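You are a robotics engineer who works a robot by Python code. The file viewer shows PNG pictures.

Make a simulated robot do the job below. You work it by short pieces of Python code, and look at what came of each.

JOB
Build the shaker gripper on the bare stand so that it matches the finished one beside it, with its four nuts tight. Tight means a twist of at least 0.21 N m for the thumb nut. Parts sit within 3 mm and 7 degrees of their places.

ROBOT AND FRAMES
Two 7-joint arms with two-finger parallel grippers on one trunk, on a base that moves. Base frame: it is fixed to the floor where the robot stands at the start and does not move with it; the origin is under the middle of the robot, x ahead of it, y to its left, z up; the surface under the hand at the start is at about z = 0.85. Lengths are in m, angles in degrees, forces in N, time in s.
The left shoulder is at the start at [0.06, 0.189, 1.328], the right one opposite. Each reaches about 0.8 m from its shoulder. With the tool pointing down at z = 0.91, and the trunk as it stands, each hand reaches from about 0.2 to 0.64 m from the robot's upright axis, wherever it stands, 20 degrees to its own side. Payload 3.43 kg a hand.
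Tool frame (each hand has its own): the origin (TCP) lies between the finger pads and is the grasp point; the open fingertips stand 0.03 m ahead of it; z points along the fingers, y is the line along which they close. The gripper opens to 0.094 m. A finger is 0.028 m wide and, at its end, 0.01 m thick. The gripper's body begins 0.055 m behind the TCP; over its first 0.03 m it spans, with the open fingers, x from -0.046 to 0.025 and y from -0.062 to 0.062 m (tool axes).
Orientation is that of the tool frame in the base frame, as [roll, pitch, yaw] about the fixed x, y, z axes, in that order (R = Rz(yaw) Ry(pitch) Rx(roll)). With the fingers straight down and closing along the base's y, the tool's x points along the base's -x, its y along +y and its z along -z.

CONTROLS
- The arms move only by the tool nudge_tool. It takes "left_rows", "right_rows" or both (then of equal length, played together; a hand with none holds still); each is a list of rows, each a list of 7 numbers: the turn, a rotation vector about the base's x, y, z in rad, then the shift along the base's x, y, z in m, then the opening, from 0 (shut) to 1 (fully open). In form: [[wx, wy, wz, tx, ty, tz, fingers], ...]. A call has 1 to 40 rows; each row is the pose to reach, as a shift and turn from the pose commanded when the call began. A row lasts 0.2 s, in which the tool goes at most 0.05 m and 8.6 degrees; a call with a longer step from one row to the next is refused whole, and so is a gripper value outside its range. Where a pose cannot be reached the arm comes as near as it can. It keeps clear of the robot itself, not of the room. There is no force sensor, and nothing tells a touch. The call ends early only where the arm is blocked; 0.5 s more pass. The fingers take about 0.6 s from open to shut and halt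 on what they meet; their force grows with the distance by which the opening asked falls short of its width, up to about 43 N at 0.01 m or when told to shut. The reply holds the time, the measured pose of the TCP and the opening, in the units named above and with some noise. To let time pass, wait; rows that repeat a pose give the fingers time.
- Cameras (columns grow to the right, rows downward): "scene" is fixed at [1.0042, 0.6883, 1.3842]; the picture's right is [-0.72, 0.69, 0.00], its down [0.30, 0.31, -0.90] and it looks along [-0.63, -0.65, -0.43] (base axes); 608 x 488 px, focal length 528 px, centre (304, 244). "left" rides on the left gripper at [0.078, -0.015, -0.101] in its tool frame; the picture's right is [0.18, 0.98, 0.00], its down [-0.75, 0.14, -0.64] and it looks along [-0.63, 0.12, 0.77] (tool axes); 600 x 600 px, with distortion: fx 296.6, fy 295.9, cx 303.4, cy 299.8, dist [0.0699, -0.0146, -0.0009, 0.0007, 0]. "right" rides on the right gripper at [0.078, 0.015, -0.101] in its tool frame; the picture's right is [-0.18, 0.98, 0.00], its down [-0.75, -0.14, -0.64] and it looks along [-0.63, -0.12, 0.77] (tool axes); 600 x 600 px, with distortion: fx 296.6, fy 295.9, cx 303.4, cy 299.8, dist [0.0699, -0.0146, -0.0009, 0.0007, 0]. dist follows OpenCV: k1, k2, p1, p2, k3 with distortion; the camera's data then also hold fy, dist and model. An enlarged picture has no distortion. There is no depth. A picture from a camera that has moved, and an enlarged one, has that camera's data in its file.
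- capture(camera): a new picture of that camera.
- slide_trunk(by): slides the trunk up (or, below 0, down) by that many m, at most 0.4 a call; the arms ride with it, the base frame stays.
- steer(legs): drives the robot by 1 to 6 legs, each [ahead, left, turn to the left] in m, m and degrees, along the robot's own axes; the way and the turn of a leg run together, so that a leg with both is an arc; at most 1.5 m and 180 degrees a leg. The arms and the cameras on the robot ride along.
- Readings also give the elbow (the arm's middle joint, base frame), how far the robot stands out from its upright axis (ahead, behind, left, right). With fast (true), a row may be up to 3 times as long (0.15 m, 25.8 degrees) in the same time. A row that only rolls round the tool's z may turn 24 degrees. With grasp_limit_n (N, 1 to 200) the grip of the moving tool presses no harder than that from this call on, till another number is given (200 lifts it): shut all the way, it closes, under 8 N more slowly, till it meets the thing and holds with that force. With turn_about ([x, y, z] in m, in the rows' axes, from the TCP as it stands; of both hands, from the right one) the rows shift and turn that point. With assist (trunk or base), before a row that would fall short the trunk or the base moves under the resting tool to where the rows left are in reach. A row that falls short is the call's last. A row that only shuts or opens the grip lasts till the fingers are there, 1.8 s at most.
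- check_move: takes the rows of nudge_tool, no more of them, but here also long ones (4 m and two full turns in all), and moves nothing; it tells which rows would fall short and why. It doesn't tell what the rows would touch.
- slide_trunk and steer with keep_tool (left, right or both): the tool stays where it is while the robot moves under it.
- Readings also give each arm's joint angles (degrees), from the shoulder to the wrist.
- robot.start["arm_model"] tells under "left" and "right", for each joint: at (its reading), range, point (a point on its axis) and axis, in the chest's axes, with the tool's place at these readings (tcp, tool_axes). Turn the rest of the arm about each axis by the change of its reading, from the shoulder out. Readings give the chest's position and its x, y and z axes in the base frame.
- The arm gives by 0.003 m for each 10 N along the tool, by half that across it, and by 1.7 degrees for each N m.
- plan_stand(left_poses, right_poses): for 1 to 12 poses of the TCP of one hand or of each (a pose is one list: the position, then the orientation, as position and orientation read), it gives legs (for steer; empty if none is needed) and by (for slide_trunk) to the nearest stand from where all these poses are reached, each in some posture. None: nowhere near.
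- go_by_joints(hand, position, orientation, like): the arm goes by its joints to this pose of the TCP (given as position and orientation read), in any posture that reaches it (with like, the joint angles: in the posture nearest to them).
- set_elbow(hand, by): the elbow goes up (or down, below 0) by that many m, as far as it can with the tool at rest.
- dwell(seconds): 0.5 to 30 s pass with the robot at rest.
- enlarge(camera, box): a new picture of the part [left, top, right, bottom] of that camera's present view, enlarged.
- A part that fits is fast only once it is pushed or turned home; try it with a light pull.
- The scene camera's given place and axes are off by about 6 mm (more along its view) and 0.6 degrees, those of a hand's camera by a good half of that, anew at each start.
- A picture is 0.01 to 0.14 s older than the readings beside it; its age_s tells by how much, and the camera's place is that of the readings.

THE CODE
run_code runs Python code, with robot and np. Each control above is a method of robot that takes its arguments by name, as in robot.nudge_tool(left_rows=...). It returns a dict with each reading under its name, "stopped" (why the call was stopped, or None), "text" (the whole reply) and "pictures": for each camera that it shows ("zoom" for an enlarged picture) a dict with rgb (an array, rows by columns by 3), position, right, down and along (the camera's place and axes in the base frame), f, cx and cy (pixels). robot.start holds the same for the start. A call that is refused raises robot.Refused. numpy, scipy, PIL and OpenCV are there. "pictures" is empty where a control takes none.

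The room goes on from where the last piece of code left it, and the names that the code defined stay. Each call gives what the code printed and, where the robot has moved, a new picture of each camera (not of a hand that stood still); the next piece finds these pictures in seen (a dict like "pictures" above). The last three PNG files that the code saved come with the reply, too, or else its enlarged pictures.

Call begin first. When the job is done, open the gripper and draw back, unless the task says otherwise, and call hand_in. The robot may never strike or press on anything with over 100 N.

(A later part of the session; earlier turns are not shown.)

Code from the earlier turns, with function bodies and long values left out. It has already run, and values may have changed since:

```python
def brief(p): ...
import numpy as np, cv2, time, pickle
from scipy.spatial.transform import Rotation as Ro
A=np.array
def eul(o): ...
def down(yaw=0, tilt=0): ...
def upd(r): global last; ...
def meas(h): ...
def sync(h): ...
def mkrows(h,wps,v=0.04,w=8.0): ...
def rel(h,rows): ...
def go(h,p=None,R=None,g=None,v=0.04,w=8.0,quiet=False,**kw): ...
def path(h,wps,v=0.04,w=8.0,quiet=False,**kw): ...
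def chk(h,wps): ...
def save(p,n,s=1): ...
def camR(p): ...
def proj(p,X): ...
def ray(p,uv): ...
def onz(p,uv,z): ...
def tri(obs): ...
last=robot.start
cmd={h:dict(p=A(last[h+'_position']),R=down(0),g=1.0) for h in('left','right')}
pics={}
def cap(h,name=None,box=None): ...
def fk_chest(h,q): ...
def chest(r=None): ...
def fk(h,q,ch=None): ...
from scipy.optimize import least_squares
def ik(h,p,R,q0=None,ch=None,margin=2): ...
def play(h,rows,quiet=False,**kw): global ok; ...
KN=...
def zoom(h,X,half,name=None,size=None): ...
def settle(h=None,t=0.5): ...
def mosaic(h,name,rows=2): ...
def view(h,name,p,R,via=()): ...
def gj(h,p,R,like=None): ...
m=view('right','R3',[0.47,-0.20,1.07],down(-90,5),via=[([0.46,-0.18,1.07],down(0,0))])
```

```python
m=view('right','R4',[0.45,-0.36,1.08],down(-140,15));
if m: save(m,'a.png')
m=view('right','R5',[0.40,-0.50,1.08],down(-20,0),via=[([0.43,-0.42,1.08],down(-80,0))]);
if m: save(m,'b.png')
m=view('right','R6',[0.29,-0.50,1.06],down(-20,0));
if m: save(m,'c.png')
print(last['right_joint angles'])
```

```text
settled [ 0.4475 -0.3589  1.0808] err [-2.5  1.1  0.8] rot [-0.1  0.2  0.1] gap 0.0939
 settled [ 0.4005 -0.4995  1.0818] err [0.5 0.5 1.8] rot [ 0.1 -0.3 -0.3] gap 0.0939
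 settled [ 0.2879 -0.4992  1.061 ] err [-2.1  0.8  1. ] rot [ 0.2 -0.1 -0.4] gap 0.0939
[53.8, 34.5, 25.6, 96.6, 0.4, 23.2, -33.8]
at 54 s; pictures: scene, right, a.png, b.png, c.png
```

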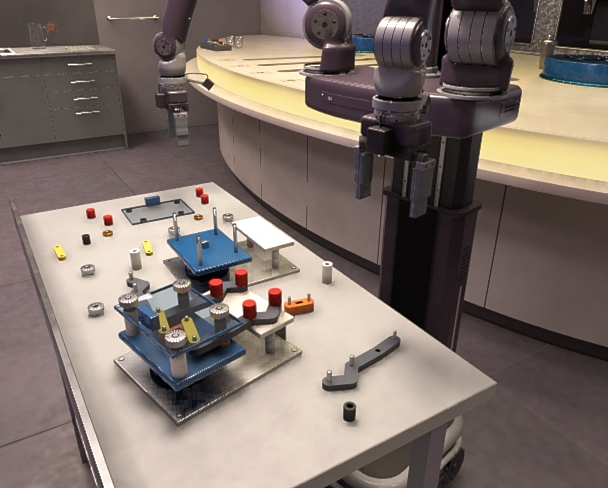

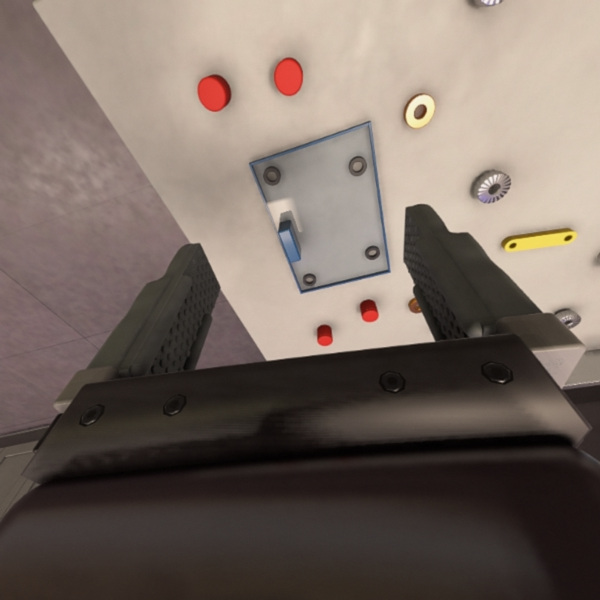

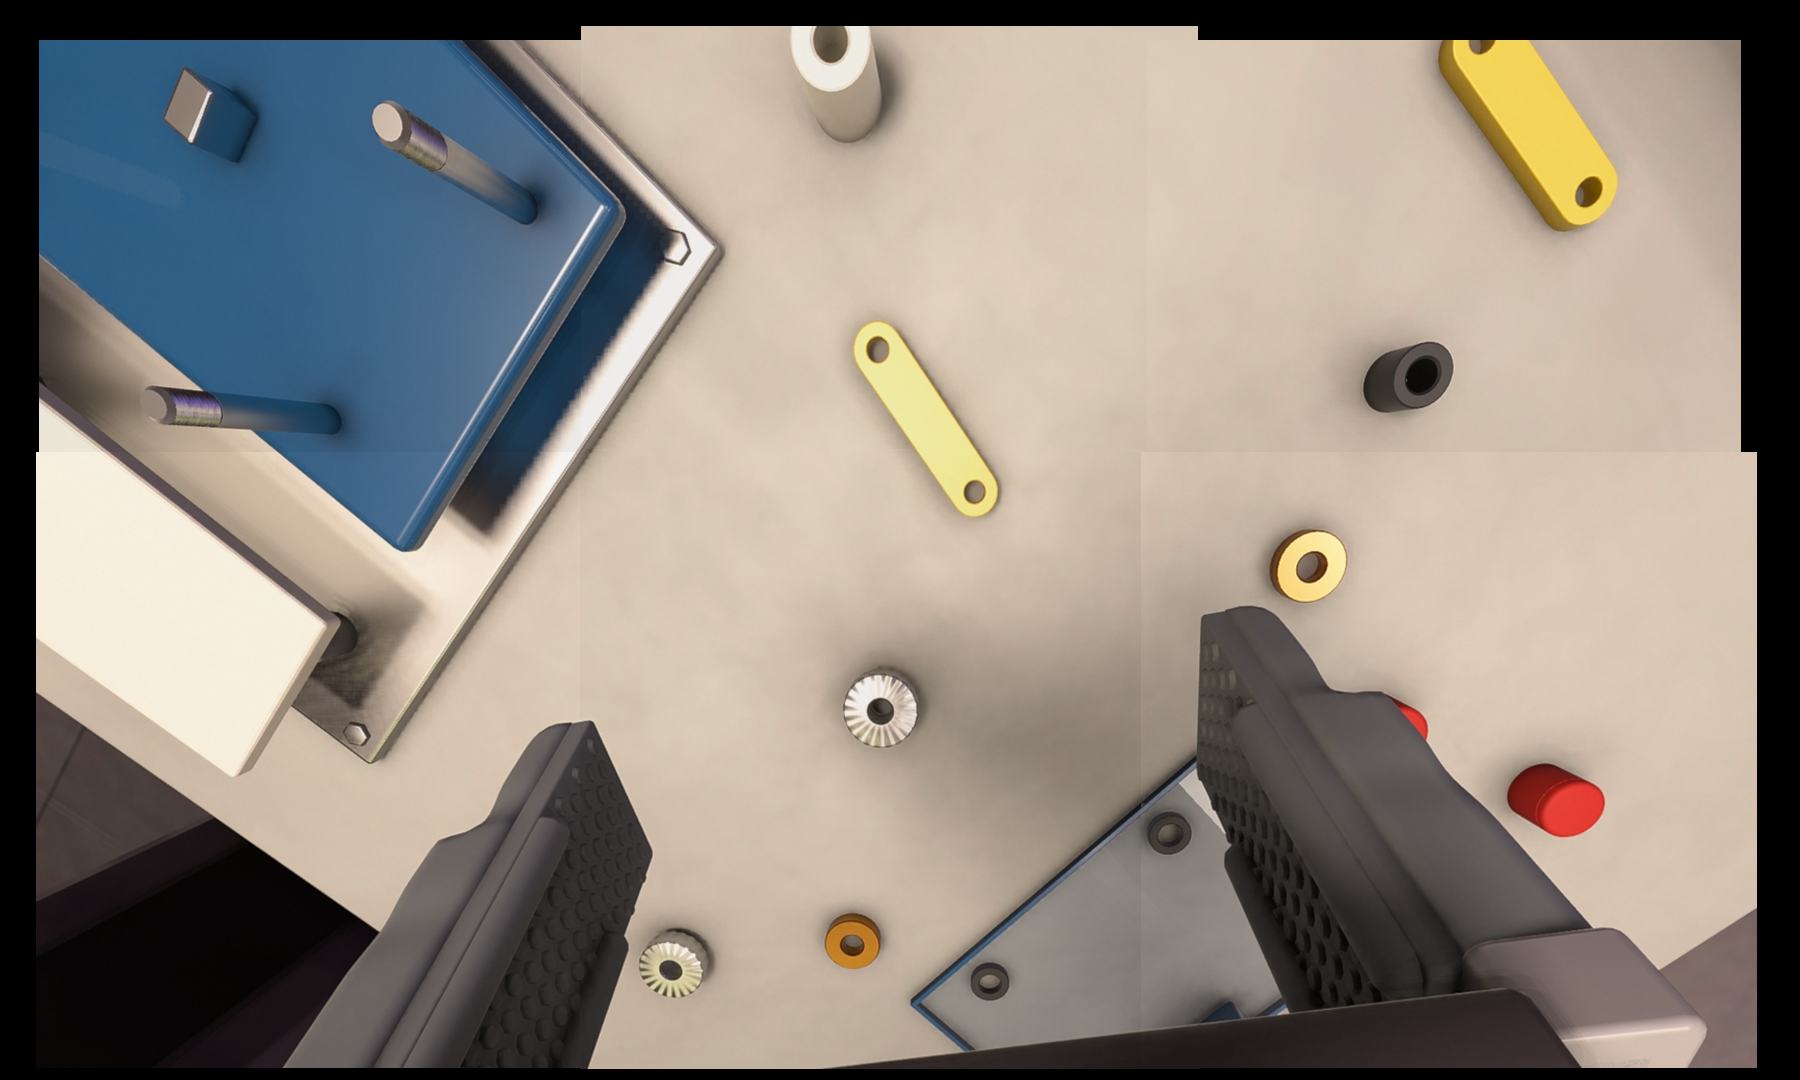

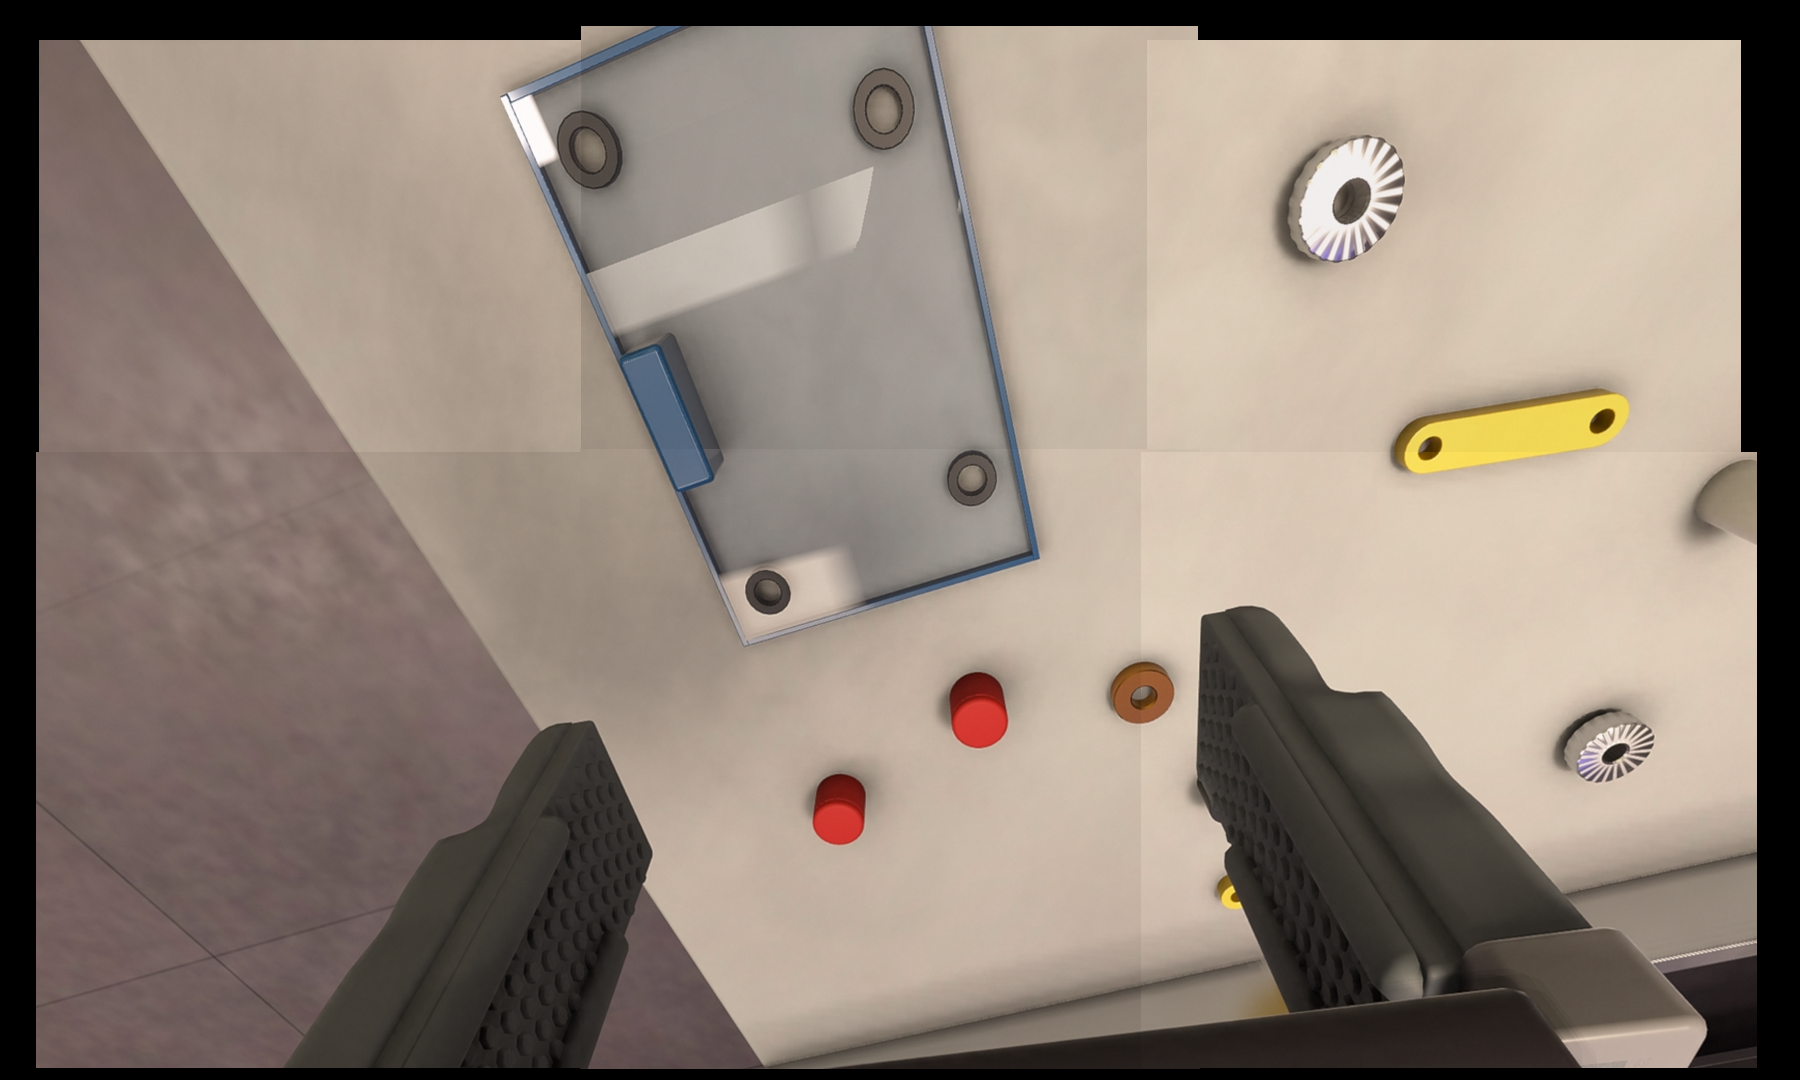

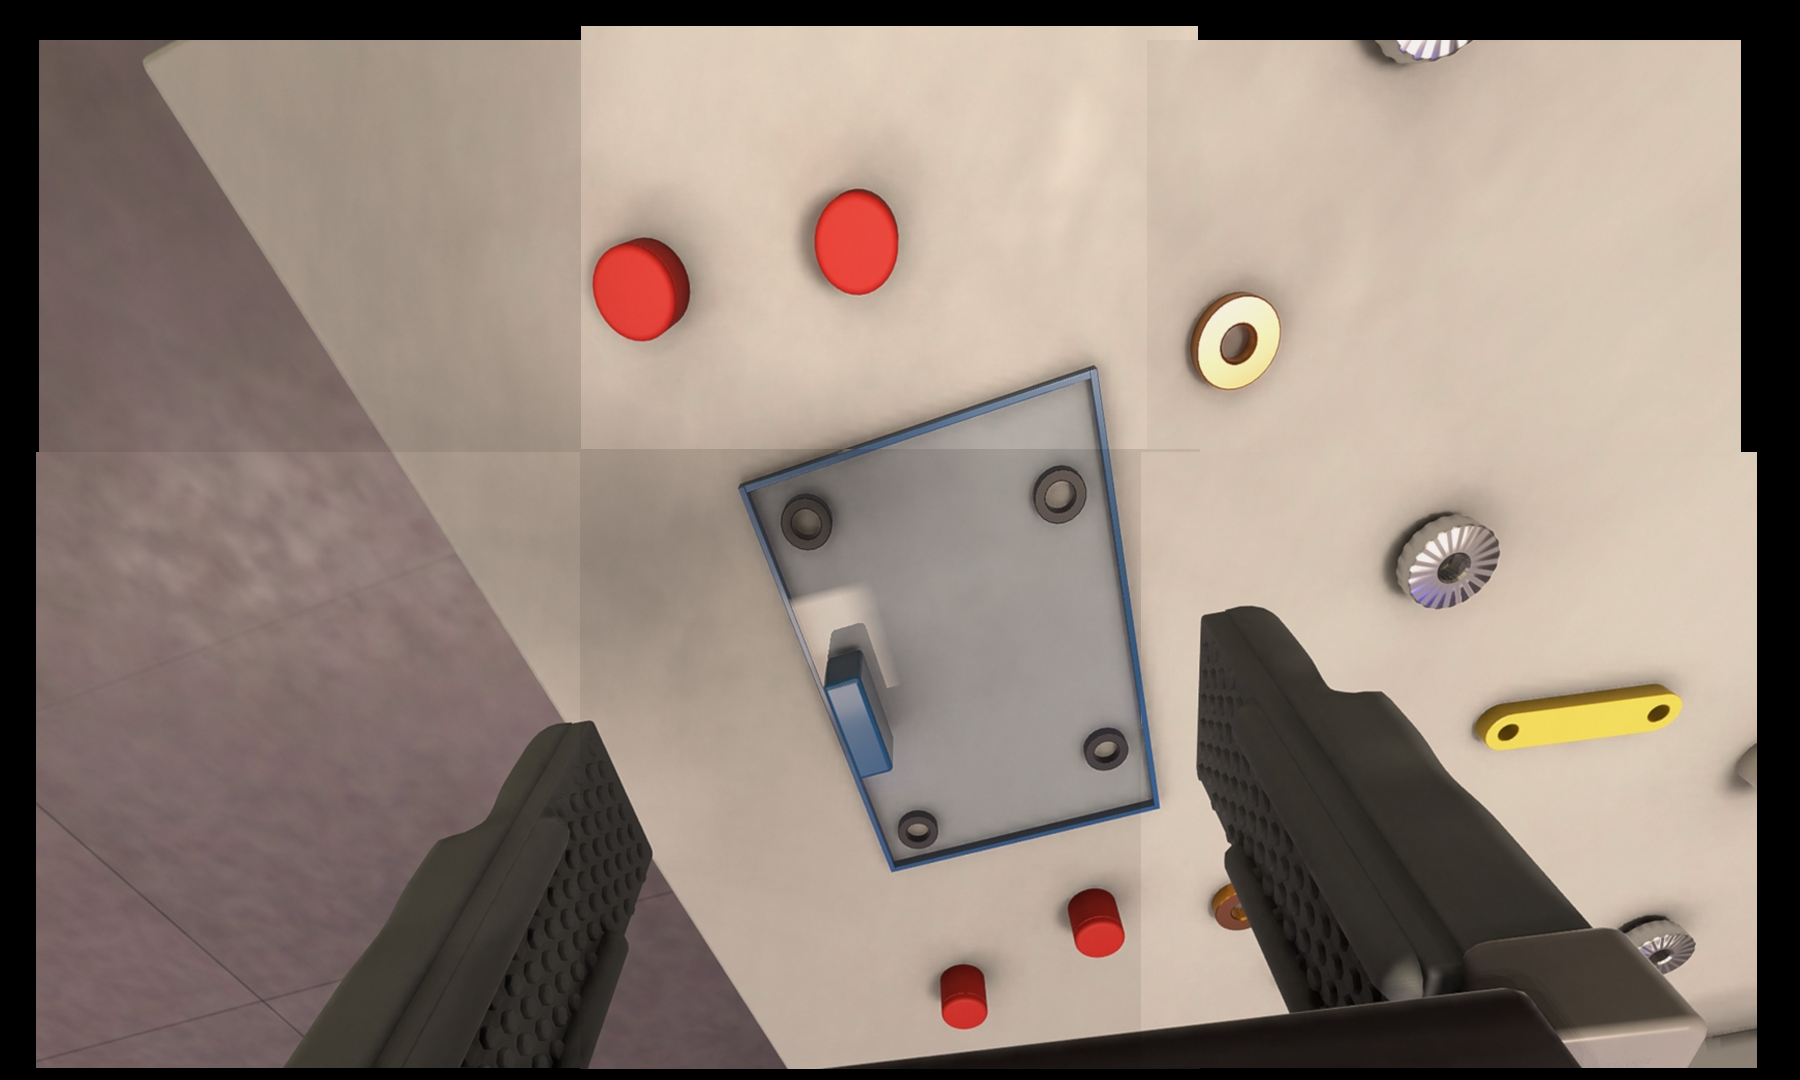

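```python
obs={
'L3m':dict(tail=(1173,503),hole=(1265,542),pin1=(1436,558),pin2=(1557,594),ws1=(1717,688),l1a=(1719,804),BL=(1409,895),nut1=(1412,340)),
'L4m':dict(BL=(707,531),BR=(1167,468),FL=(811,806),FR=(1130,762),shaft=(936,636),tail=(518,207),hole=(659,229),pin1=(820,187),pin2=(968,189),ws1=(1164,245),l1a=(1266,386),l1b=(1394,393),wa1=(1652,183),nut3=(1460,583),wa2=(1570,762),nut4=(1468,910),cFa=(1718,446),cFb=(1691,686)),
'L5m':dict(FR=(1152,104),BL=(650,692),FL=(1008,681),shaft=(848,360),pin2=(231,45),pin1=(269,302),hole=(354,510),tail=(349,657),cr1=(958,953),cr2=(1038,974)),
'L6m':dict(FR=(821,574),FL=(1286,601),BR=(762,873),shaft=(1007,679),ws1=(711,902),pin2=(872,940),pin1=(989,955),hole=(1116,934),nut3=(285,531)),
'L7m':dict(FL=(863,334),BL=(1259,354),FR=(784,772),BR=(1060,883),shaft=(980,582),tail=(1597,261),hole=(1467,421),pin1=(1404,610),pin2=(1321,744),l1a=(1038,935),l1b=(987,1023),nut1=(1600,598)),
'R1m':dict(FR=(858,584),FL=(1350,517),BR=(850,888),shaft=(1069,654),ws1=(813,923),pin2=(977,938),pin1=(1100,936),nut3=(377,638),l1a=(675,805),nut2=(797,1030),nut1=(1132,1027),cFa=(160,759)),
'R2m':dict(BR=(692,365),FR=(1103,469),BL=(747,888),FL=(1038,853),shaft=(883,607),ws1=(386,125),pin2=(382,413),pin1=(417,587),hole=(483,720),nut1=(230,616),cr1=(1022,1026)),
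'R3m':dict(FR=(642,560),BR=(1003,646),shaft=(860,292),pin1=(1449,236),pin2=(1360,450),l1a=(1062,758),l1b=(1024,869),nut3=(842,919),wa2=(665,1002),nut2=(1434,727)),
'R4m':dict(BR=(388,123),FR=(155,405),shaft=(188,104),ws1=(830,41),l1a=(878,349),l1b=(974,491),nut3=(880,710),nut4=(671,970),wa2=(852,944),wa1=(1311,566),bs1=(1423,375),l2b=(1589,191),cFa=(1169,833),cFb=(989,982),red2=(1570,807)),
'R5m':dict(cFb=(883,108),cBb=(589,150),cFa=(972,478),cBa=(768,592),nut3=(1351,200),l1b=(1430,447),l1a=(1602,420),wa1=(1143,696),nut2=(1616,752),red1=(979,723),red2=(838,823)),
'R6m':dict(cFb=(1060,494),cBb=(806,521),cFa=(1106,748),cBa=(918,829),nut3=(1454,567),l1b=(1508,732),l1a=(1658,712),wa2=(1238,343),red1=(1100,938),red2=(964,1012),red3=(856,243),red4=(635,293),nut2=(1661,956)),
}
def corr(p,c):
    q=dict(p); R=camR(p); q['position']=p['position']+R@c[:3]; R2=R@Ro.from_rotvec(c[3:6]).as_matrix()
    q['right'],q['down'],q['along']=R2[:,0],R2[:,1],R2[:,2]; return q
def BA(obs,freef=False,pervw=0):
    cnt={}
    for v in obs:
        for n in obs[v]: cnt[n]=cnt.get(n,0)+1
    names=[n for n in cnt if cnt[n]>1]; views=list(obs)
    X0=A([tri([(pics[v],obs[v][n]) for v in obs if n in obs[v]])[0] for n in names])
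    nv=len(views)*6 if pervw else 0
    def f(x,show=False):
        res=[]; X=x[14+nv:].reshape(-1,3)/1e3
        for j,v in enumerate(views):
            k=0 if pics[v]['hand']=='left' else 1
            q=corr(pics[v],x[6*k:6*k+6]/1e3)
            if pervw: q=corr(q,x[14+6*j:20+6*j]/1e3)
            q['f']=q['f']*(1+x[12+k]/1e3*freef)
            ns=[n for n in obs[v] if n in names]
            e=proj(q,X[[names.index(n) for n in ns]])-A([obs[v][n] for n in ns]); res.append(e.ravel())
            if show: print(v,np.round(np.sqrt((e**2).mean()),2),{n:tuple(np.round(a,1).tolist()) for n,a in zip(ns,e) if np.linalg.norm(a)>1.8})
        res.append(x[:14]*0.02)
        if pervw: res.append(x[14:14+nv]*np.tile([1,1,1,.5,.5,.5],len(views))/pervw)
        return np.concatenate(res)
    s=least_squares(f,np.r_[np.zeros(14+nv),X0.ravel()*1e3],loss='soft_l1'); f(s.x,True)
    print(s.x[:14]); 
    if pervw: print(s.x[14:14+nv].reshape(-1,6))
    return s.x[:6]/1e3,s.x[6:12]/1e3,dict(zip(names,s.x[14+nv:].reshape(-1,3)/1e3))
cL,cR,PT=BA(obs)
for n in PT: print(n,PT[n])
_=BA(obs,True)
```

```text
L3m 2.3 {'ws1': (-0.3, -3.0), 'l1a': (-1.3, -2.0), 'BL': (-7.0, -3.8)}
L4m 2.58 {'BL': (6.6, 4.7), 'BR': (1.5, 1.2), 'FR': (0.9, -1.7), 'tail': (3.4, 6.3), 'hole': (2.5, 3.5), 'pin1': (2.7, 4.0), 'pin2': (2.2, 4.3), 'ws1': (4.6, 0.8), 'l1a': (2.7, 2.2), 'cFb': (-2.7, -0.9)}
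L5m 5.01 {'FR': (-11.0, -0.2), 'BL': (-4.3, 0.8), 'FL': (-7.9, 0.2), 'shaft': (-7.9, -2.2), 'pin2': (-10.2, -4.8), 'pin1': (-5.2, -0.7), 'hole': (-4.3, 0.6), 'tail': (-2.1, 1.1)}
L6m 2.17 {'FR': (-0.8, -2.8), 'FL': (-1.4, -1.6), 'BR': (-1.1, -4.2), 'shaft': (-1.3, -5.4), 'ws1': (-1.9, -0.6), 'pin1': (-0.3, -2.6), 'hole': (-1.0, -2.8)}
L7m 3.58 {'FL': (10.6, 2.5), 'BL': (0.0, 4.4), 'FR': (6.6, 1.7), 'BR': (6.4, 0.5), 'shaft': (5.8, 0.9), 'hole': (3.5, 0.3), 'pin1': (2.7, 1.3), 'pin2': (2.4, 0.6), 'l1a': (1.8, 1.0), 'l1b': (2.3, 0.2), 'nut1': (1.5, 3.0)}
R1m 3.61 {'FR': (3.5, -4.0), 'FL': (11.1, -1.6), 'BR': (2.6, -2.5), 'shaft': (4.1, -6.2), 'pin2': (4.7, -1.6), 'pin1': (3.4, -1.9), 'nut3': (0.6, -2.9), 'l1a': (0.7, -3.3), 'nut2': (3.9, -1.4), 'nut1': (2.2, -2.2)}
R2m 2.63 {'BL': (4.6, 1.5), 'FL': (-0.1, 3.2), 'shaft': (0.8, -2.2), 'pin2': (4.3, 5.1), 'pin1': (4.5, 1.4), 'hole': (4.6, 0.5), 'nut1': (2.5, -0.6), 'cr1': (3.8, 0.1)}
R3m 1.56 {'BR': (-0.4, 2.2), 'shaft': (-1.3, -1.6), 'l1a': (-4.0, 1.0), 'l1b': (-3.0, -0.8), 'nut3': (-2.6, -0.5), 'wa2': (-1.8, -0.8)}
R4m 1.96 {'shaft': (-1.1, -1.5), 'ws1': (-2.4, -7.2), 'l1a': (-3.8, -0.4), 'nut3': (-2.4, 0.4), 'cFb': (-1.8, 0.9)}
R5m 2.44 {'cFb': (-4.7, -0.2), 'cFa': (-3.7, 2.4), 'nut3': (-2.9, 2.5), 'l1b': (-5.2, 2.4), 'l1a': (-4.7, 1.5), 'wa1': (-0.5, 1.9), 'nut2': (-1.5, 2.7)}
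R6m 1.75 {'cFb': (0.7, 2.5), 'cBb': (1.8, -0.6), 'cFa': (1.3, 3.7), 'nut3': (2.5, 2.0), 'l1a': (1.9, 0.6), 'red2': (3.2, -0.5), 'nut2': (3.6, 0.3)}
[-0.2555  1.2462  3.4207 -7.2006  1.7051 -3.3129  0.8329 -2.2458  4.7448 -6.7117 -1.6069 -5.2468 -0.     -0.    ]
tail [ 0.6499 -0.0512  0.8755]
hole [ 0.6356 -0.094   0.8602]
pin1 [ 0.622  -0.152   0.8781]
pin2 [ 0.6045 -0.2008  0.8792]
ws1 [ 0.5636 -0.2593  0.8902]
l1a [ 0.5105 -0.3     0.8571]
BL [ 0.5187 -0.0785  0.9689]
nut1 [ 0.7023 -0.1513  0.8634]
BR [ 0.491  -0.2088  0.9686]
FL [ 0.4358 -0.0756  0.969 ]
FR [ 0.4135 -0.1748  0.9682]
shaft [ 0.4688 -0.1352  0.9197]
l1b [ 0.4909 -0.3496  0.8568]
wa1 [ 0.5296 -0.463   0.8576]
nut3 [ 0.4097 -0.3587  0.8633]
wa2 [ 0.3122 -0.3997  0.8559]
nut4 [ 0.2612 -0.3377  0.8604]
cFa [ 0.4235 -0.4849  0.8525]
cFb [ 0.3257 -0.4611  0.853 ]
cr1 [0.4471 0.0959 0.884 ]
nut2 [ 0.6481 -0.3065  0.864 ]
red2 [ 0.5114 -0.5954  0.8706]
cBb [ 0.2912 -0.5371  0.8476]
cBa [ 0.4216 -0.5696  0.8468]
red1 [ 0.5003 -0.5222  0.869 ]
L3m 2.47 {'pin1': (0.1, -1.9), 'ws1': (-0.1, -3.7), 'l1a': (-0.6, -2.1), 'BL': (-7.5, -4.0)}
L4m 2.22 {'BL': (4.8, 4.2), 'FR': (2.9, -1.5), 'tail': (1.7, 5.7), 'hole': (1.3, 3.2), 'pin1': (1.6, 3.6), 'pin2': (1.6, 4.7), 'ws1': (3.6, 0.4), 'l1a': (1.8, 1.7), 'cFb': (-2.2, -0.4)}
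L5m 4.87 {'FR': (-11.6, 1.7), 'BL': (-4.6, 0.6), 'FL': (-7.6, -0.0), 'shaft': (-7.7, -1.7), 'pin2': (-6.7, -3.7), 'pin1': (-5.0, -1.1), 'hole': (-5.9, -0.5), 'tail': (-4.8, 0.9), 'cr1': (-1.8, -0.2)}
L6m 2.0 {'FR': (-2.0, -2.3), 'FL': (-1.4, -1.8), 'BR': (-0.8, -3.4), 'shaft': (-1.0, -5.2), 'ws1': (-3.1, -0.5)}
L7m 3.82 {'FL': (10.8, 3.1), 'BL': (0.0, 3.6), 'FR': (6.3, 3.3), 'BR': (7.4, 0.7), 'shaft': (6.0, 0.8), 'hole': (3.8, -0.2), 'pin1': (4.0, 0.4), 'pin2': (3.3, 0.2), 'l1a': (2.5, 1.0), 'l1b': (2.4, 1.3), 'nut1': (2.4, 2.1)}
R1m 3.38 {'FR': (1.5, -2.8), 'FL': (10.0, -1.0), 'BR': (2.7, -1.3), 'shaft': (4.4, -5.6), 'pin2': (4.6, -1.0), 'pin1': (4.7, -0.6), 'nut3': (0.3, -3.6), 'l1a': (-0.2, -4.1), 'nut2': (2.0, -1.2), 'nut1': (3.9, -0.2), 'cFa': (-1.4, -1.9)}
R2m 2.28 {'BR': (-0.3, 3.7), 'BL': (3.1, 2.3), 'FL': (-0.1, 4.1), 'pin2': (4.0, 3.5), 'pin1': (2.7, 0.7), 'hole': (2.5, 0.3), 'cr1': (4.4, 0.1)}
R3m 1.52 {'FR': (-1.0, 2.2), 'shaft': (-1.5, -1.0), 'l1a': (-3.0, 0.1), 'l1b': (-2.4, -0.7), 'nut3': (-2.8, -0.2), 'wa2': (-2.9, -0.8)}
R4m 1.6 {'FR': (-0.3, 2.0), 'ws1': (-0.4, -5.4), 'l1a': (-2.6, -0.8), 'nut3': (-3.1, -0.7), 'wa2': (-1.8, 0.4), 'cFb': (-2.0, 1.5)}
R5m 2.58 {'cFb': (-4.0, 0.2), 'cFa': (-2.3, 1.6), 'nut3': (-2.2, 3.4), 'l1b': (-6.5, 2.0), 'l1a': (-6.4, 1.7), 'nut2': (-1.8, 1.9)}
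R6m 2.08 {'cFa': (3.0, 3.3), 'nut3': (4.4, 1.8), 'l1a': (2.2, 0.2), 'red2': (3.6, -0.0), 'nut2': (5.0, 0.5)}
[-0.5747  2.0186  0.7996 -3.2614  2.9926 -3.319   0.9698 -1.5927  2.4107 -2.7057 -1.5183 -5.9026 14.6183 13.8013]
at 54 s; pictures: none, as the robot has not moved
```

```python
a,b,PT2=BA(obs,False,2.0)
for n in PT2: print(n,PT2[n])
for v in obs: print(v,pics[v]['tcp'][0],pics[v]['tcp'][1].as_euler('xyz',degrees=True))
```

```text
L3m 0.58 {}
L4m 0.48 {}
L5m 1.08 {'pin2': (-0.5, -3.4)}
L6m 0.27 {}
L7m 0.69 {}
R1m 0.3 {}
R2m 0.42 {}
R3m 0.34 {}
R4m 0.37 {}
R5m 0.26 {}
R6m 0.37 {}
[ 0.4999  1.3838  6.5513 -2.6639  0.2199 -3.475   0.2331 -0.4349  5.9576  1.8423 -0.8488 -3.1812  0.     -0.    ]
[[-0.1771 -0.8414  1.0317  0.4583  0.8463  1.229 ]
 [ 1.3431  0.3854  0.6267 -0.8783 -2.0195 -1.1926]
 [-1.766   0.4151 -1.4141  1.363  -1.0796  0.2863]
 [-0.4449 -0.6501 -0.1891 -0.7148  0.404   0.4222]
 [ 0.8995  0.6419 -0.1621 -0.2016  1.7686 -0.773 ]
 [ 1.3362 -0.7868 -0.6504 -0.2465  1.3537  0.3371]
 [ 0.5528  0.0131  0.9949 -1.0513  1.0426  0.4166]
 [-0.4583 -0.3588  0.1155  0.1166 -0.4929  0.8189]
 [-0.8193  0.3648 -0.9323  0.092   0.1391 -0.7683]
 [-0.8319 -0.0738  0.7904 -0.3018 -1.8678  0.8238]
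 [ 0.3339  0.8556 -0.2706  1.4547 -0.2548 -1.7776]]
tail [ 0.6512 -0.0518  0.8736]
hole [ 0.6364 -0.0943  0.8579]
pin1 [ 0.6228 -0.1521  0.8757]
pin2 [ 0.6053 -0.2012  0.876 ]
ws1 [ 0.5637 -0.2584  0.8878]
l1a [ 0.5114 -0.2994  0.8548]
BL [ 0.5192 -0.0788  0.9684]
nut1 [ 0.7028 -0.1508  0.8614]
BR [ 0.4903 -0.2078  0.9694]
FL [ 0.4356 -0.0765  0.9691]
FR [ 0.4135 -0.1742  0.9693]
shaft [ 0.4685 -0.1351  0.9219]
l1b [ 0.4913 -0.3491  0.8549]
wa1 [ 0.5299 -0.4641  0.8532]
nut3 [ 0.4099 -0.3583  0.8608]
wa2 [ 0.3125 -0.3988  0.8535]
nut4 [ 0.2628 -0.3361  0.86  ]
cFa [ 0.4233 -0.4849  0.8489]
cFb [ 0.3256 -0.4609  0.8503]
cr1 [0.4484 0.0943 0.8831]
nut2 [ 0.6485 -0.3071  0.8609]
red2 [ 0.5113 -0.5969  0.8674]
cBb [ 0.2905 -0.5373  0.8481]
cBa [ 0.4202 -0.5695  0.8473]
red1 [ 0.4989 -0.5228  0.8686]
L3m [0.5683 0.0766 1.0913] [-179.9  -29.7  -15. ]
L4m [ 0.4507 -0.0994  1.1229] [-179.7  -25.   -30.2]
L5m [ 0.4595 -0.0999  1.0587] [ 179.9    0.2 -105. ]
L6m [ 0.4219 -0.1599  1.0604] [179.9  -0.1 159.9]
L7m [ 0.4397 -0.1395  1.0812] [-180.   -10.3   80. ]
R1m [ 0.4204 -0.1682  1.0606] [-180.     0.1  170.1]
R2m [ 0.4587 -0.1576  1.0703] [180.    0.1 -90.3]
R3m [ 0.4712 -0.1994  1.0711] [-179.8   -4.6   90. ]
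R4m [ 0.4475 -0.3589  1.0808] [-179.9  -14.8   40.1]
R5m [ 0.4005 -0.4995  1.0818] [179.8   0.2 159.7]
R6m [ 0.2879 -0.4992  1.061 ] [179.8   0.  159.6]
at 54 s; pictures: none, as the robot has not moved
```

```python
lib4=r'''
from scipy.ndimage import map_coordinates, gaussian_filter
def circ(X,r,n=72,a0=0,a1=360,R=None):
    t=np.radians(np.linspace(a0,a1,n,endpoint=(a1-a0)<360)); d=np.stack([np.cos(t),np.sin(t),0*t],1)
    if R is not None: d=d@R.T
    return A(X)+r*d
def gimg(p):
    if '_g' not in p: p['_g']=gaussian_filter(np.sqrt(p['rgb'].astype(np.float32))*16,(0.8,0.8,0))
    return p['_g']
def edges(p,uv,nrm,w,pol=0):
    g=gimg(p); s=np.arange(-w,w+.01,0.5); P=uv[:,None,:]+s[None,:,None]*nrm[:,None,:]
    v=np.stack([map_coordinates(g[...,c],[P[...,1],P[...,0]],order=1,mode='nearest') for c in range(3)],-1)
    d=np.gradient(v,axis=1); m=np.linalg.norm(d,axis=-1)
    if pol: m=m*(d.sum(-1)*pol>0)
    k=np.argmax(m*np.exp(-0.5*(s/(w*1.0))**2),1); i=np.arange(len(k)); k=np.clip(k,1,len(s)-2)
    a,b,c=m[i,k-1],m[i,k],m[i,k+1]; off=np.clip(0.5*(a-c)/np.minimum(a-2*b+c,-1e-6),-1,1)
    H,W=g.shape[:2]; inside=(uv[:,0]>2)&(uv[:,0]<W-3)&(uv[:,1]>2)&(uv[:,1]<H-3)
    return uv+(s[k]+off*0.5)[:,None]*nrm, b*inside
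def fitcirc(ps,X,r,free='xyr',ws=(6,4,2.5),pol=0,arcs=None,n=72,R=None,thr=1.0):
    if isinstance(ps,dict): ps=[ps]
    x=np.r_[X,r].astype(float); idx=['xyzr'.index(c) for c in free]; arcs=arcs or [(0,360)]
    C=lambda x,k=1: np.concatenate([circ(x[:3],x[3]*k,max(6,int(n*(b-a)/360)),a,b,R) for a,b in arcs])
    for w in ws:
        T=[]
        for p in ps:
            uv=proj(p,C(x)); t=proj(p,np.concatenate([circ(x[:3],x[3],max(6,int(n*(b-a)/360)),a+.5,b+.5,R) for a,b in arcs]))-uv
            nr=np.stack([t[:,1],-t[:,0]],1); nr/=np.linalg.norm(nr,axis=1)[:,None]; nr*=np.sign(((proj(p,C(x,1.05))-uv)*nr).sum(1))[:,None]
            e,m=edges(p,uv,nr,w,pol); T.append((e,nr,np.clip(m/3,0,1)*(m>thr)))
        def f(y):
            z=x.copy(); z[idx]=y/1e3
            return np.concatenate([((proj(p,C(z))-e)*nr).sum(1)*wt for p,(e,nr,wt) in zip(ps,T)])
        s=least_squares(f,x[idx]*1e3,loss='cauchy',f_scale=0.5); x[idx]=s.x/1e3
    wt=np.concatenate([t[2] for t in T]); inl=float(((np.abs(s.fun)<0.7)&(wt>0)).mean())
    return x[:3].copy(),float(x[3]),round(inl,2)
def crop(p,X,half,size=400,draw=(),pts=()):
    uv=proj(p,[X])[0]; d=np.dot(A(X)-p['position'],p['along']); hp=half/d*p['f']; s=size/(2*hp)
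    M=A([[s,0,size/2-s*uv[0]],[0,s,size/2-s*uv[1]]]); im=cv2.warpAffine(p['rgb'],M,(size,size),flags=cv2.INTER_CUBIC)
    cols=[(0,255,0),(255,0,255),(0,255,255),(255,255,0),(255,80,0),(80,80,255)]
    for i,c in enumerate(draw):
        for q in proj(p,c)@M[:,:2].T+M[:,2]: cv2.circle(im,(int(round(q[0]*16)),int(round(q[1]*16))),14,cols[i%6],-1,cv2.LINE_AA,4)
    return im
def sheet(ims,n,cols=4):
    ims=list(ims); 
    cols=min(cols,len(ims))
    while len(ims)%cols: ims.append(np.zeros_like(ims[0]))
    save(np.vstack([np.hstack(ims[i:i+cols]) for i in range(0,len(ims),cols)]),n)
def ortho(p,O,yaw,z,hx,hy,res=0.0002,grid=0.01):
    # picture up = frame +x, picture left = frame +y
    a=np.arange(hx[1],hx[0],-res); b=np.arange(hy[1],hy[0],-res); aa,bb=np.meshgrid(a,b,indexing='ij'); c,s=np.cos(np.radians(yaw)),np.sin(np.radians(yaw))
    X=np.stack([O[0]+c*aa-s*bb,O[1]+s*aa+c*bb,0*aa+z],-1); uv=proj(p,X.reshape(-1,3)).reshape(len(a),len(b),2).astype(np.float32)
    im=cv2.remap(p['rgb'],uv[...,0],uv[...,1],cv2.INTER_CUBIC)
    if grid:
        for g in np.arange(np.ceil(hx[0]/grid),hx[1]/grid)*grid:
            y=int(round((hx[1]-g)/res)); im[min(y,len(a)-1),::4]=(0,255,0); cv2.putText(im,'%d'%round(g*1e3),(2,y-2),0,0.4,(0,120,0),1)
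        for g in np.arange(np.ceil(hy[0]/grid),hy[1]/grid)*grid:
            x=int(round((hy[1]-g)/res)); im[::4,min(x,len(b)-1)]=(0,255,0); cv2.putText(im,'%d'%round(g*1e3),(x+2,12),0,0.4,(0,120,0),1)
    return im
'''
open('lib4.py','w').write(lib4); exec(lib4)
# per-view corrected cameras by resection on the adjusted points
def resect(p,o,PT,c0,w=1.0):
    ns=[n for n in o if n in PT]; q0=corr(p,c0)
    f=lambda x: np.r_[(proj(corr(q0,x/1e3),[PT[n] for n in ns])-A([o[n] for n in ns])).ravel(),x*A([1,1,1,.5,.5,.5])*0.5*w]
    s=least_squares(f,np.zeros(6),loss='soft_l1'); return corr(q0,s.x/1e3)
HC={'left':a,'right':b}
V={v:resect(pics[v],obs[v],PT2,HC[pics[v]['hand']]) for v in obs}
ims=[]
def m1(v,n,r,pol=0,X=None):
    X=PT2[n] if X is None else X
    X,r,q=fitcirc(V[v],X,r,pol=pol); print(v,n,X,'dia',round(r*2e3,2),q); ims.append(crop(V[v],X,0.016,400,[circ(X,r,36)]))
m1('R4m','wa1',0.0045); m1('R4m','wa1',0.011); m1('R2m','ws1',0.0043); m1('R2m','ws1',0.009)
m1('R4m','l1a',0.0033); m1('L7m','hole',0.0043); m1('L7m','FL',0.003); m1('L7m','FL',0.004,X=PT2['FL']-[0,0,0.001])
m1('R5m','cFb',0.0045); m1('R5m','nut3',0.004); m1('R6m','red3',0.01,X=onz(V['R6m'],(856,243),0.867)); m1('R4m','bs1',0.0045,X=onz(V['R4m'],(1423,375),0.867))
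sheet(ims,'a.png')
```

```text
R4m wa1 [ 0.53   -0.4643  0.8532] dia 10.6 1.0
R4m wa1 [ 0.53   -0.4643  0.8532] dia 23.06 1.0
R2m ws1 [ 0.5638 -0.2583  0.8878] dia 9.08 1.0
R2m ws1 [ 0.5639 -0.2583  0.8878] dia 20.92 0.92
R4m l1a [ 0.5113 -0.2995  0.8548] dia 7.49 1.0
L7m hole [ 0.6363 -0.0944  0.8579] dia 9.19 0.89
L7m FL [ 0.4354 -0.0766  0.9691] dia 6.11 1.0
L7m FL [ 0.4354 -0.0761  0.9681] dia 6.86 0.64
R5m cFb [ 0.326  -0.4607  0.8503] dia 9.94 0.78
R5m nut3 [ 0.4101 -0.3584  0.8608] dia 10.25 1.0
R6m red3 [ 0.235  -0.4811  0.867 ] dia 22.1 0.75
R4m bs1 [ 0.5881 -0.4506  0.867 ] dia 9.4 0.76
at 54 s; pictures: a.png
```

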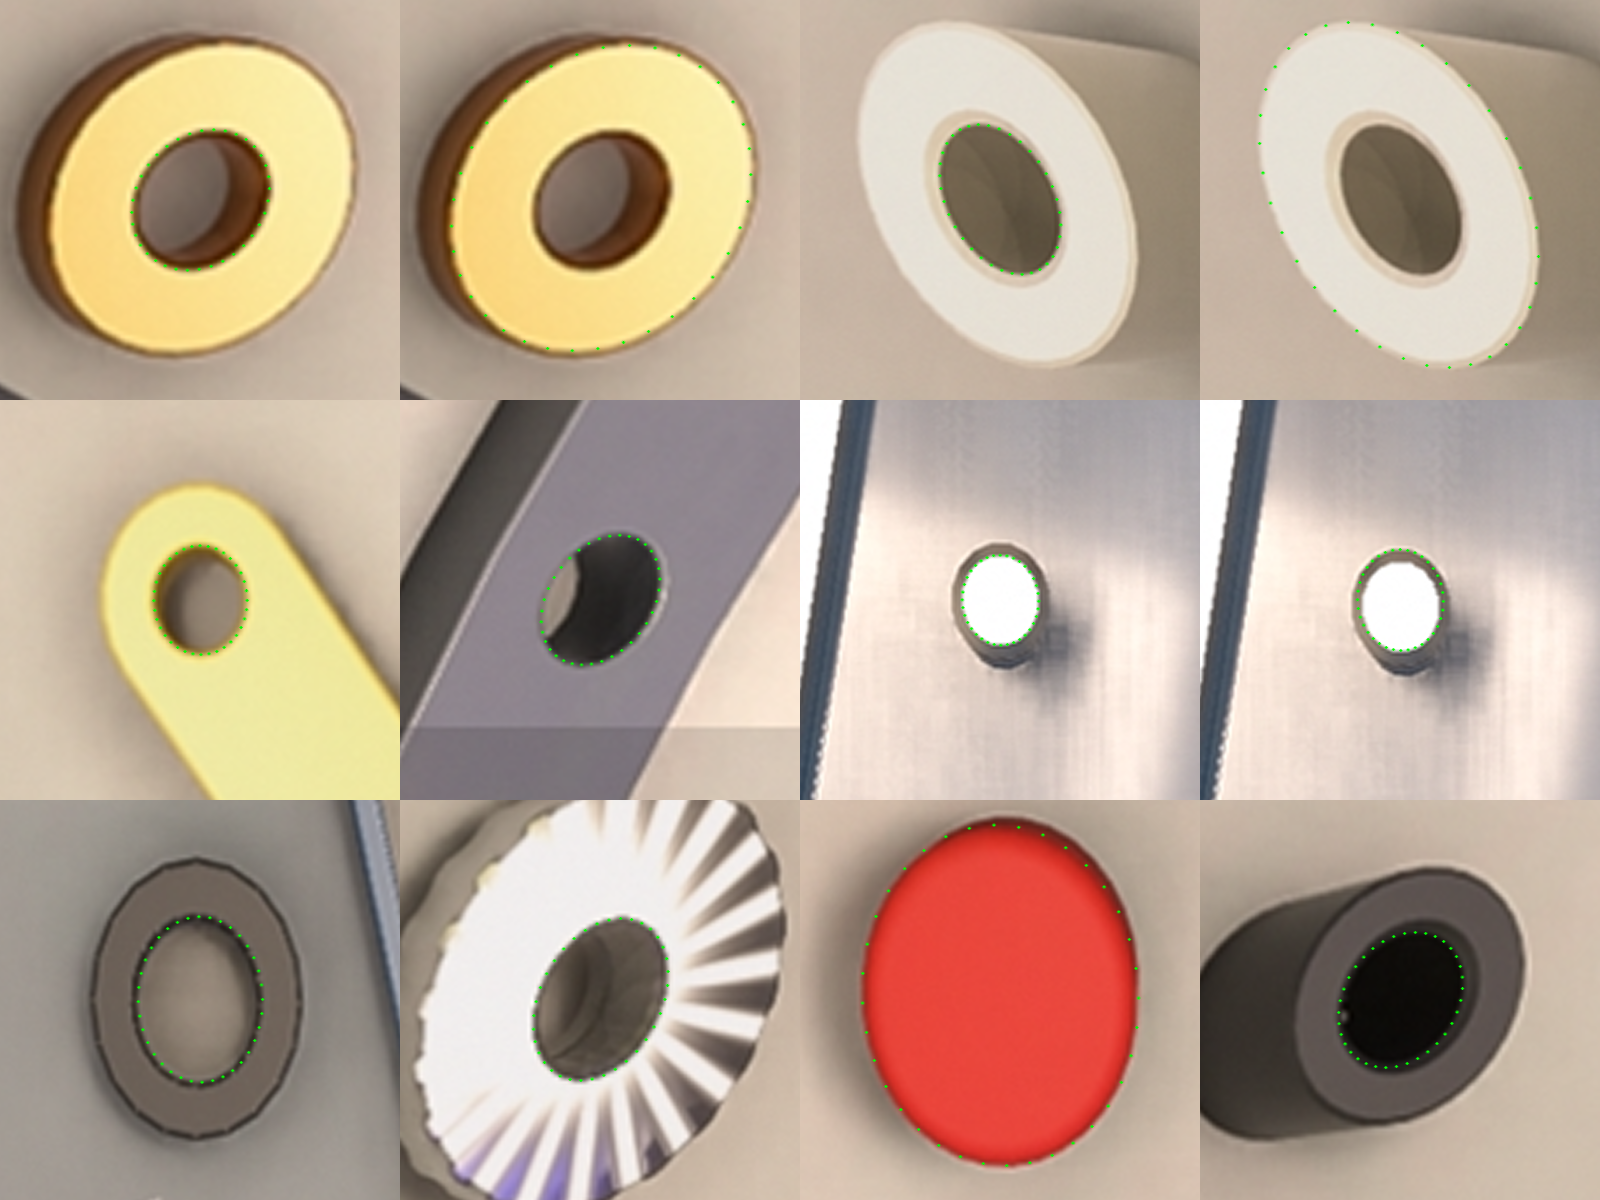

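```python
_cap0=cap
def cap(h,name=None,box=None):
    if box is None: p=robot.capture(camera=h)['pictures'][h]
    else: p=robot.enlarge(camera=h,box=[int(b) for b in box])['pictures']['zoom']
    p['hand']=h
    if h!='scene': p['tcp']=meas(h); p['last']={k:v for k,v in last.items() if k not in('pictures','text')}
    if name: pics[name]=p
    return p
def mosaic(h,name,rows=2):
    base=cap(h,name); tiles=[cap(h,None,[x,y,x+210,y+210]) for y in (0,150)[:rows] for x in (0,195,390)]
    F=890.; W,H=1800,1080; out=np.zeros((H,W,3),np.uint8); cx,cy=900.,890.
    for t in tiles:
        s=F/t['f']; M=A([[s,0,cx-s*t['cx']],[0,s,cy-s*t['cy']]])
        w=cv2.warpAffine(t['rgb'],M,(W,H),flags=cv2.INTER_CUBIC); m=cv2.warpAffine(np.ones(t['rgb'].shape[:2],np.uint8),M,(W,H),flags=cv2.INTER_NEAREST)
        m=cv2.erode(m,np.ones((5,5),np.uint8))>0; out[m]=w[m]
    q={k:base[k] for k in('position','right','down','along','hand','tcp','last')}; q.update(rgb=out,f=F,cx=cx,cy=cy); pics[name+'m']=q; return q
m=view('left','L8',[0.50,0.27,1.06],down(-10,0))
if m: save(m,'a.png')
wps=[([0.56,0.27,1.05],down(-50,-20),None),([0.60,0.23,0.99],down(-70,-35),None)]
print(chk('left',wps))
```

```text
settled [0.501  0.2717 1.0612] err [1.  1.7 1.2] rot [-0.1  0.   0.1] gap 0.0938
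every row is in reach
at 55 s; pictures: scene, left, a.png
```

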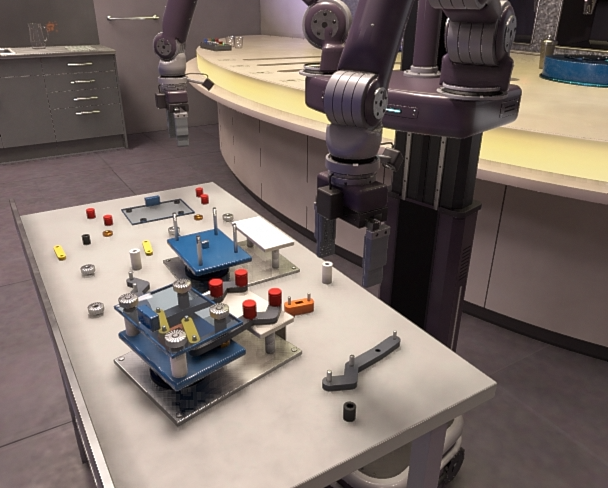

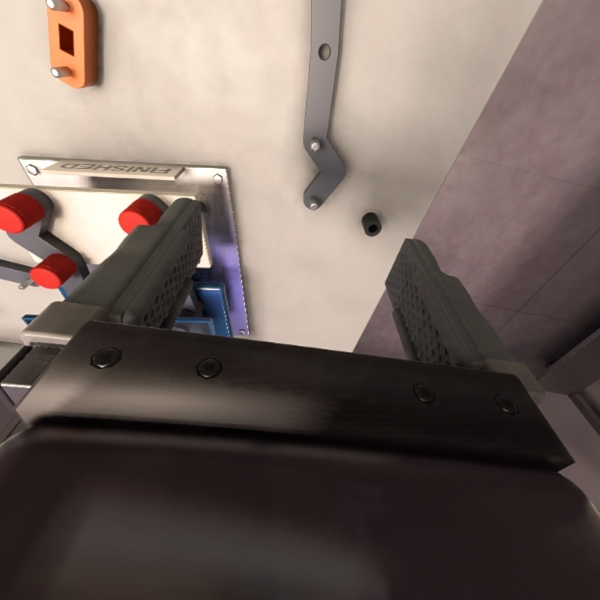

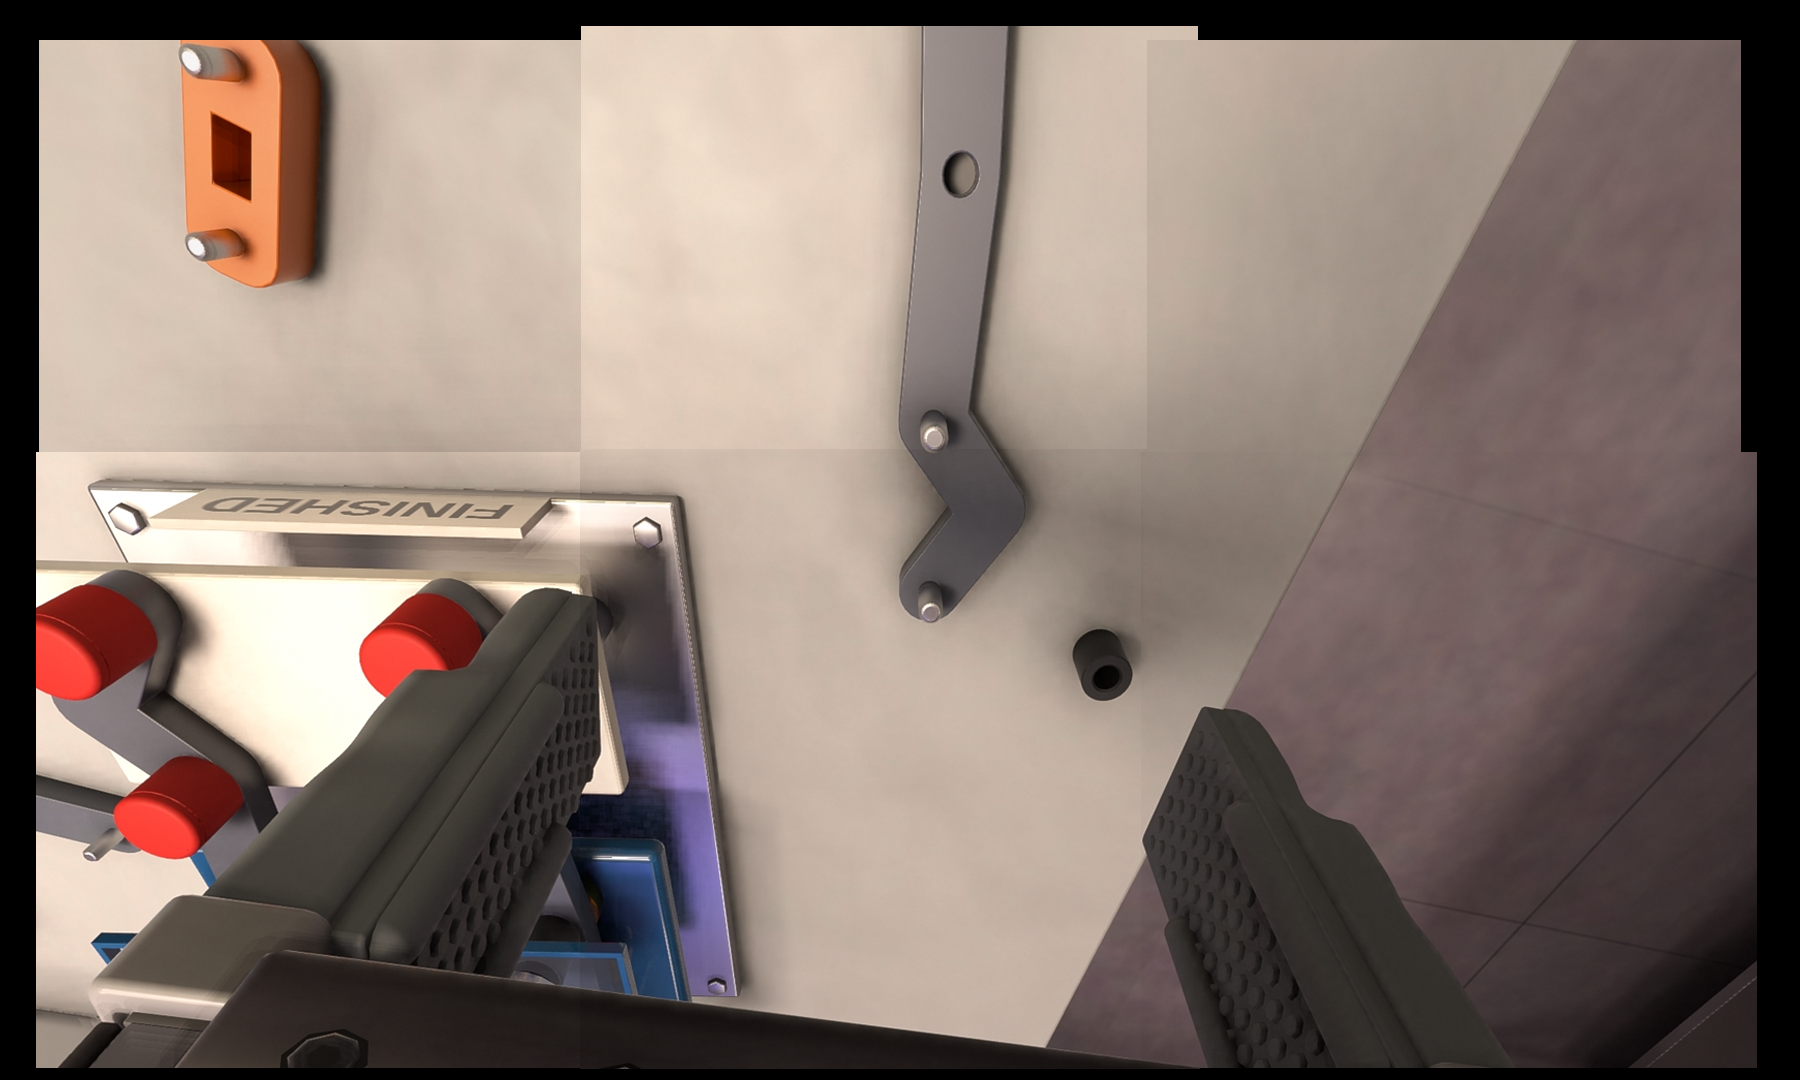

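```python
path('left',wps); settle('left'); m=mosaic('left','L9')
save(m['rgb'][::-1,::-1].copy(),'a.png')
```

```text
left t 58.0 p [0.5996 0.2314 0.9923] err mm [-0.4  1.4  2.3] rot [ 0.   0.2 -0.1] gap 0.0938
 settled [0.6003 0.2314 0.9916] err [0.3 1.4 1.6] rot [ 0.   0.2 -0. ] gap 0.0938
at 58 s; pictures: scene, left, a.png
```

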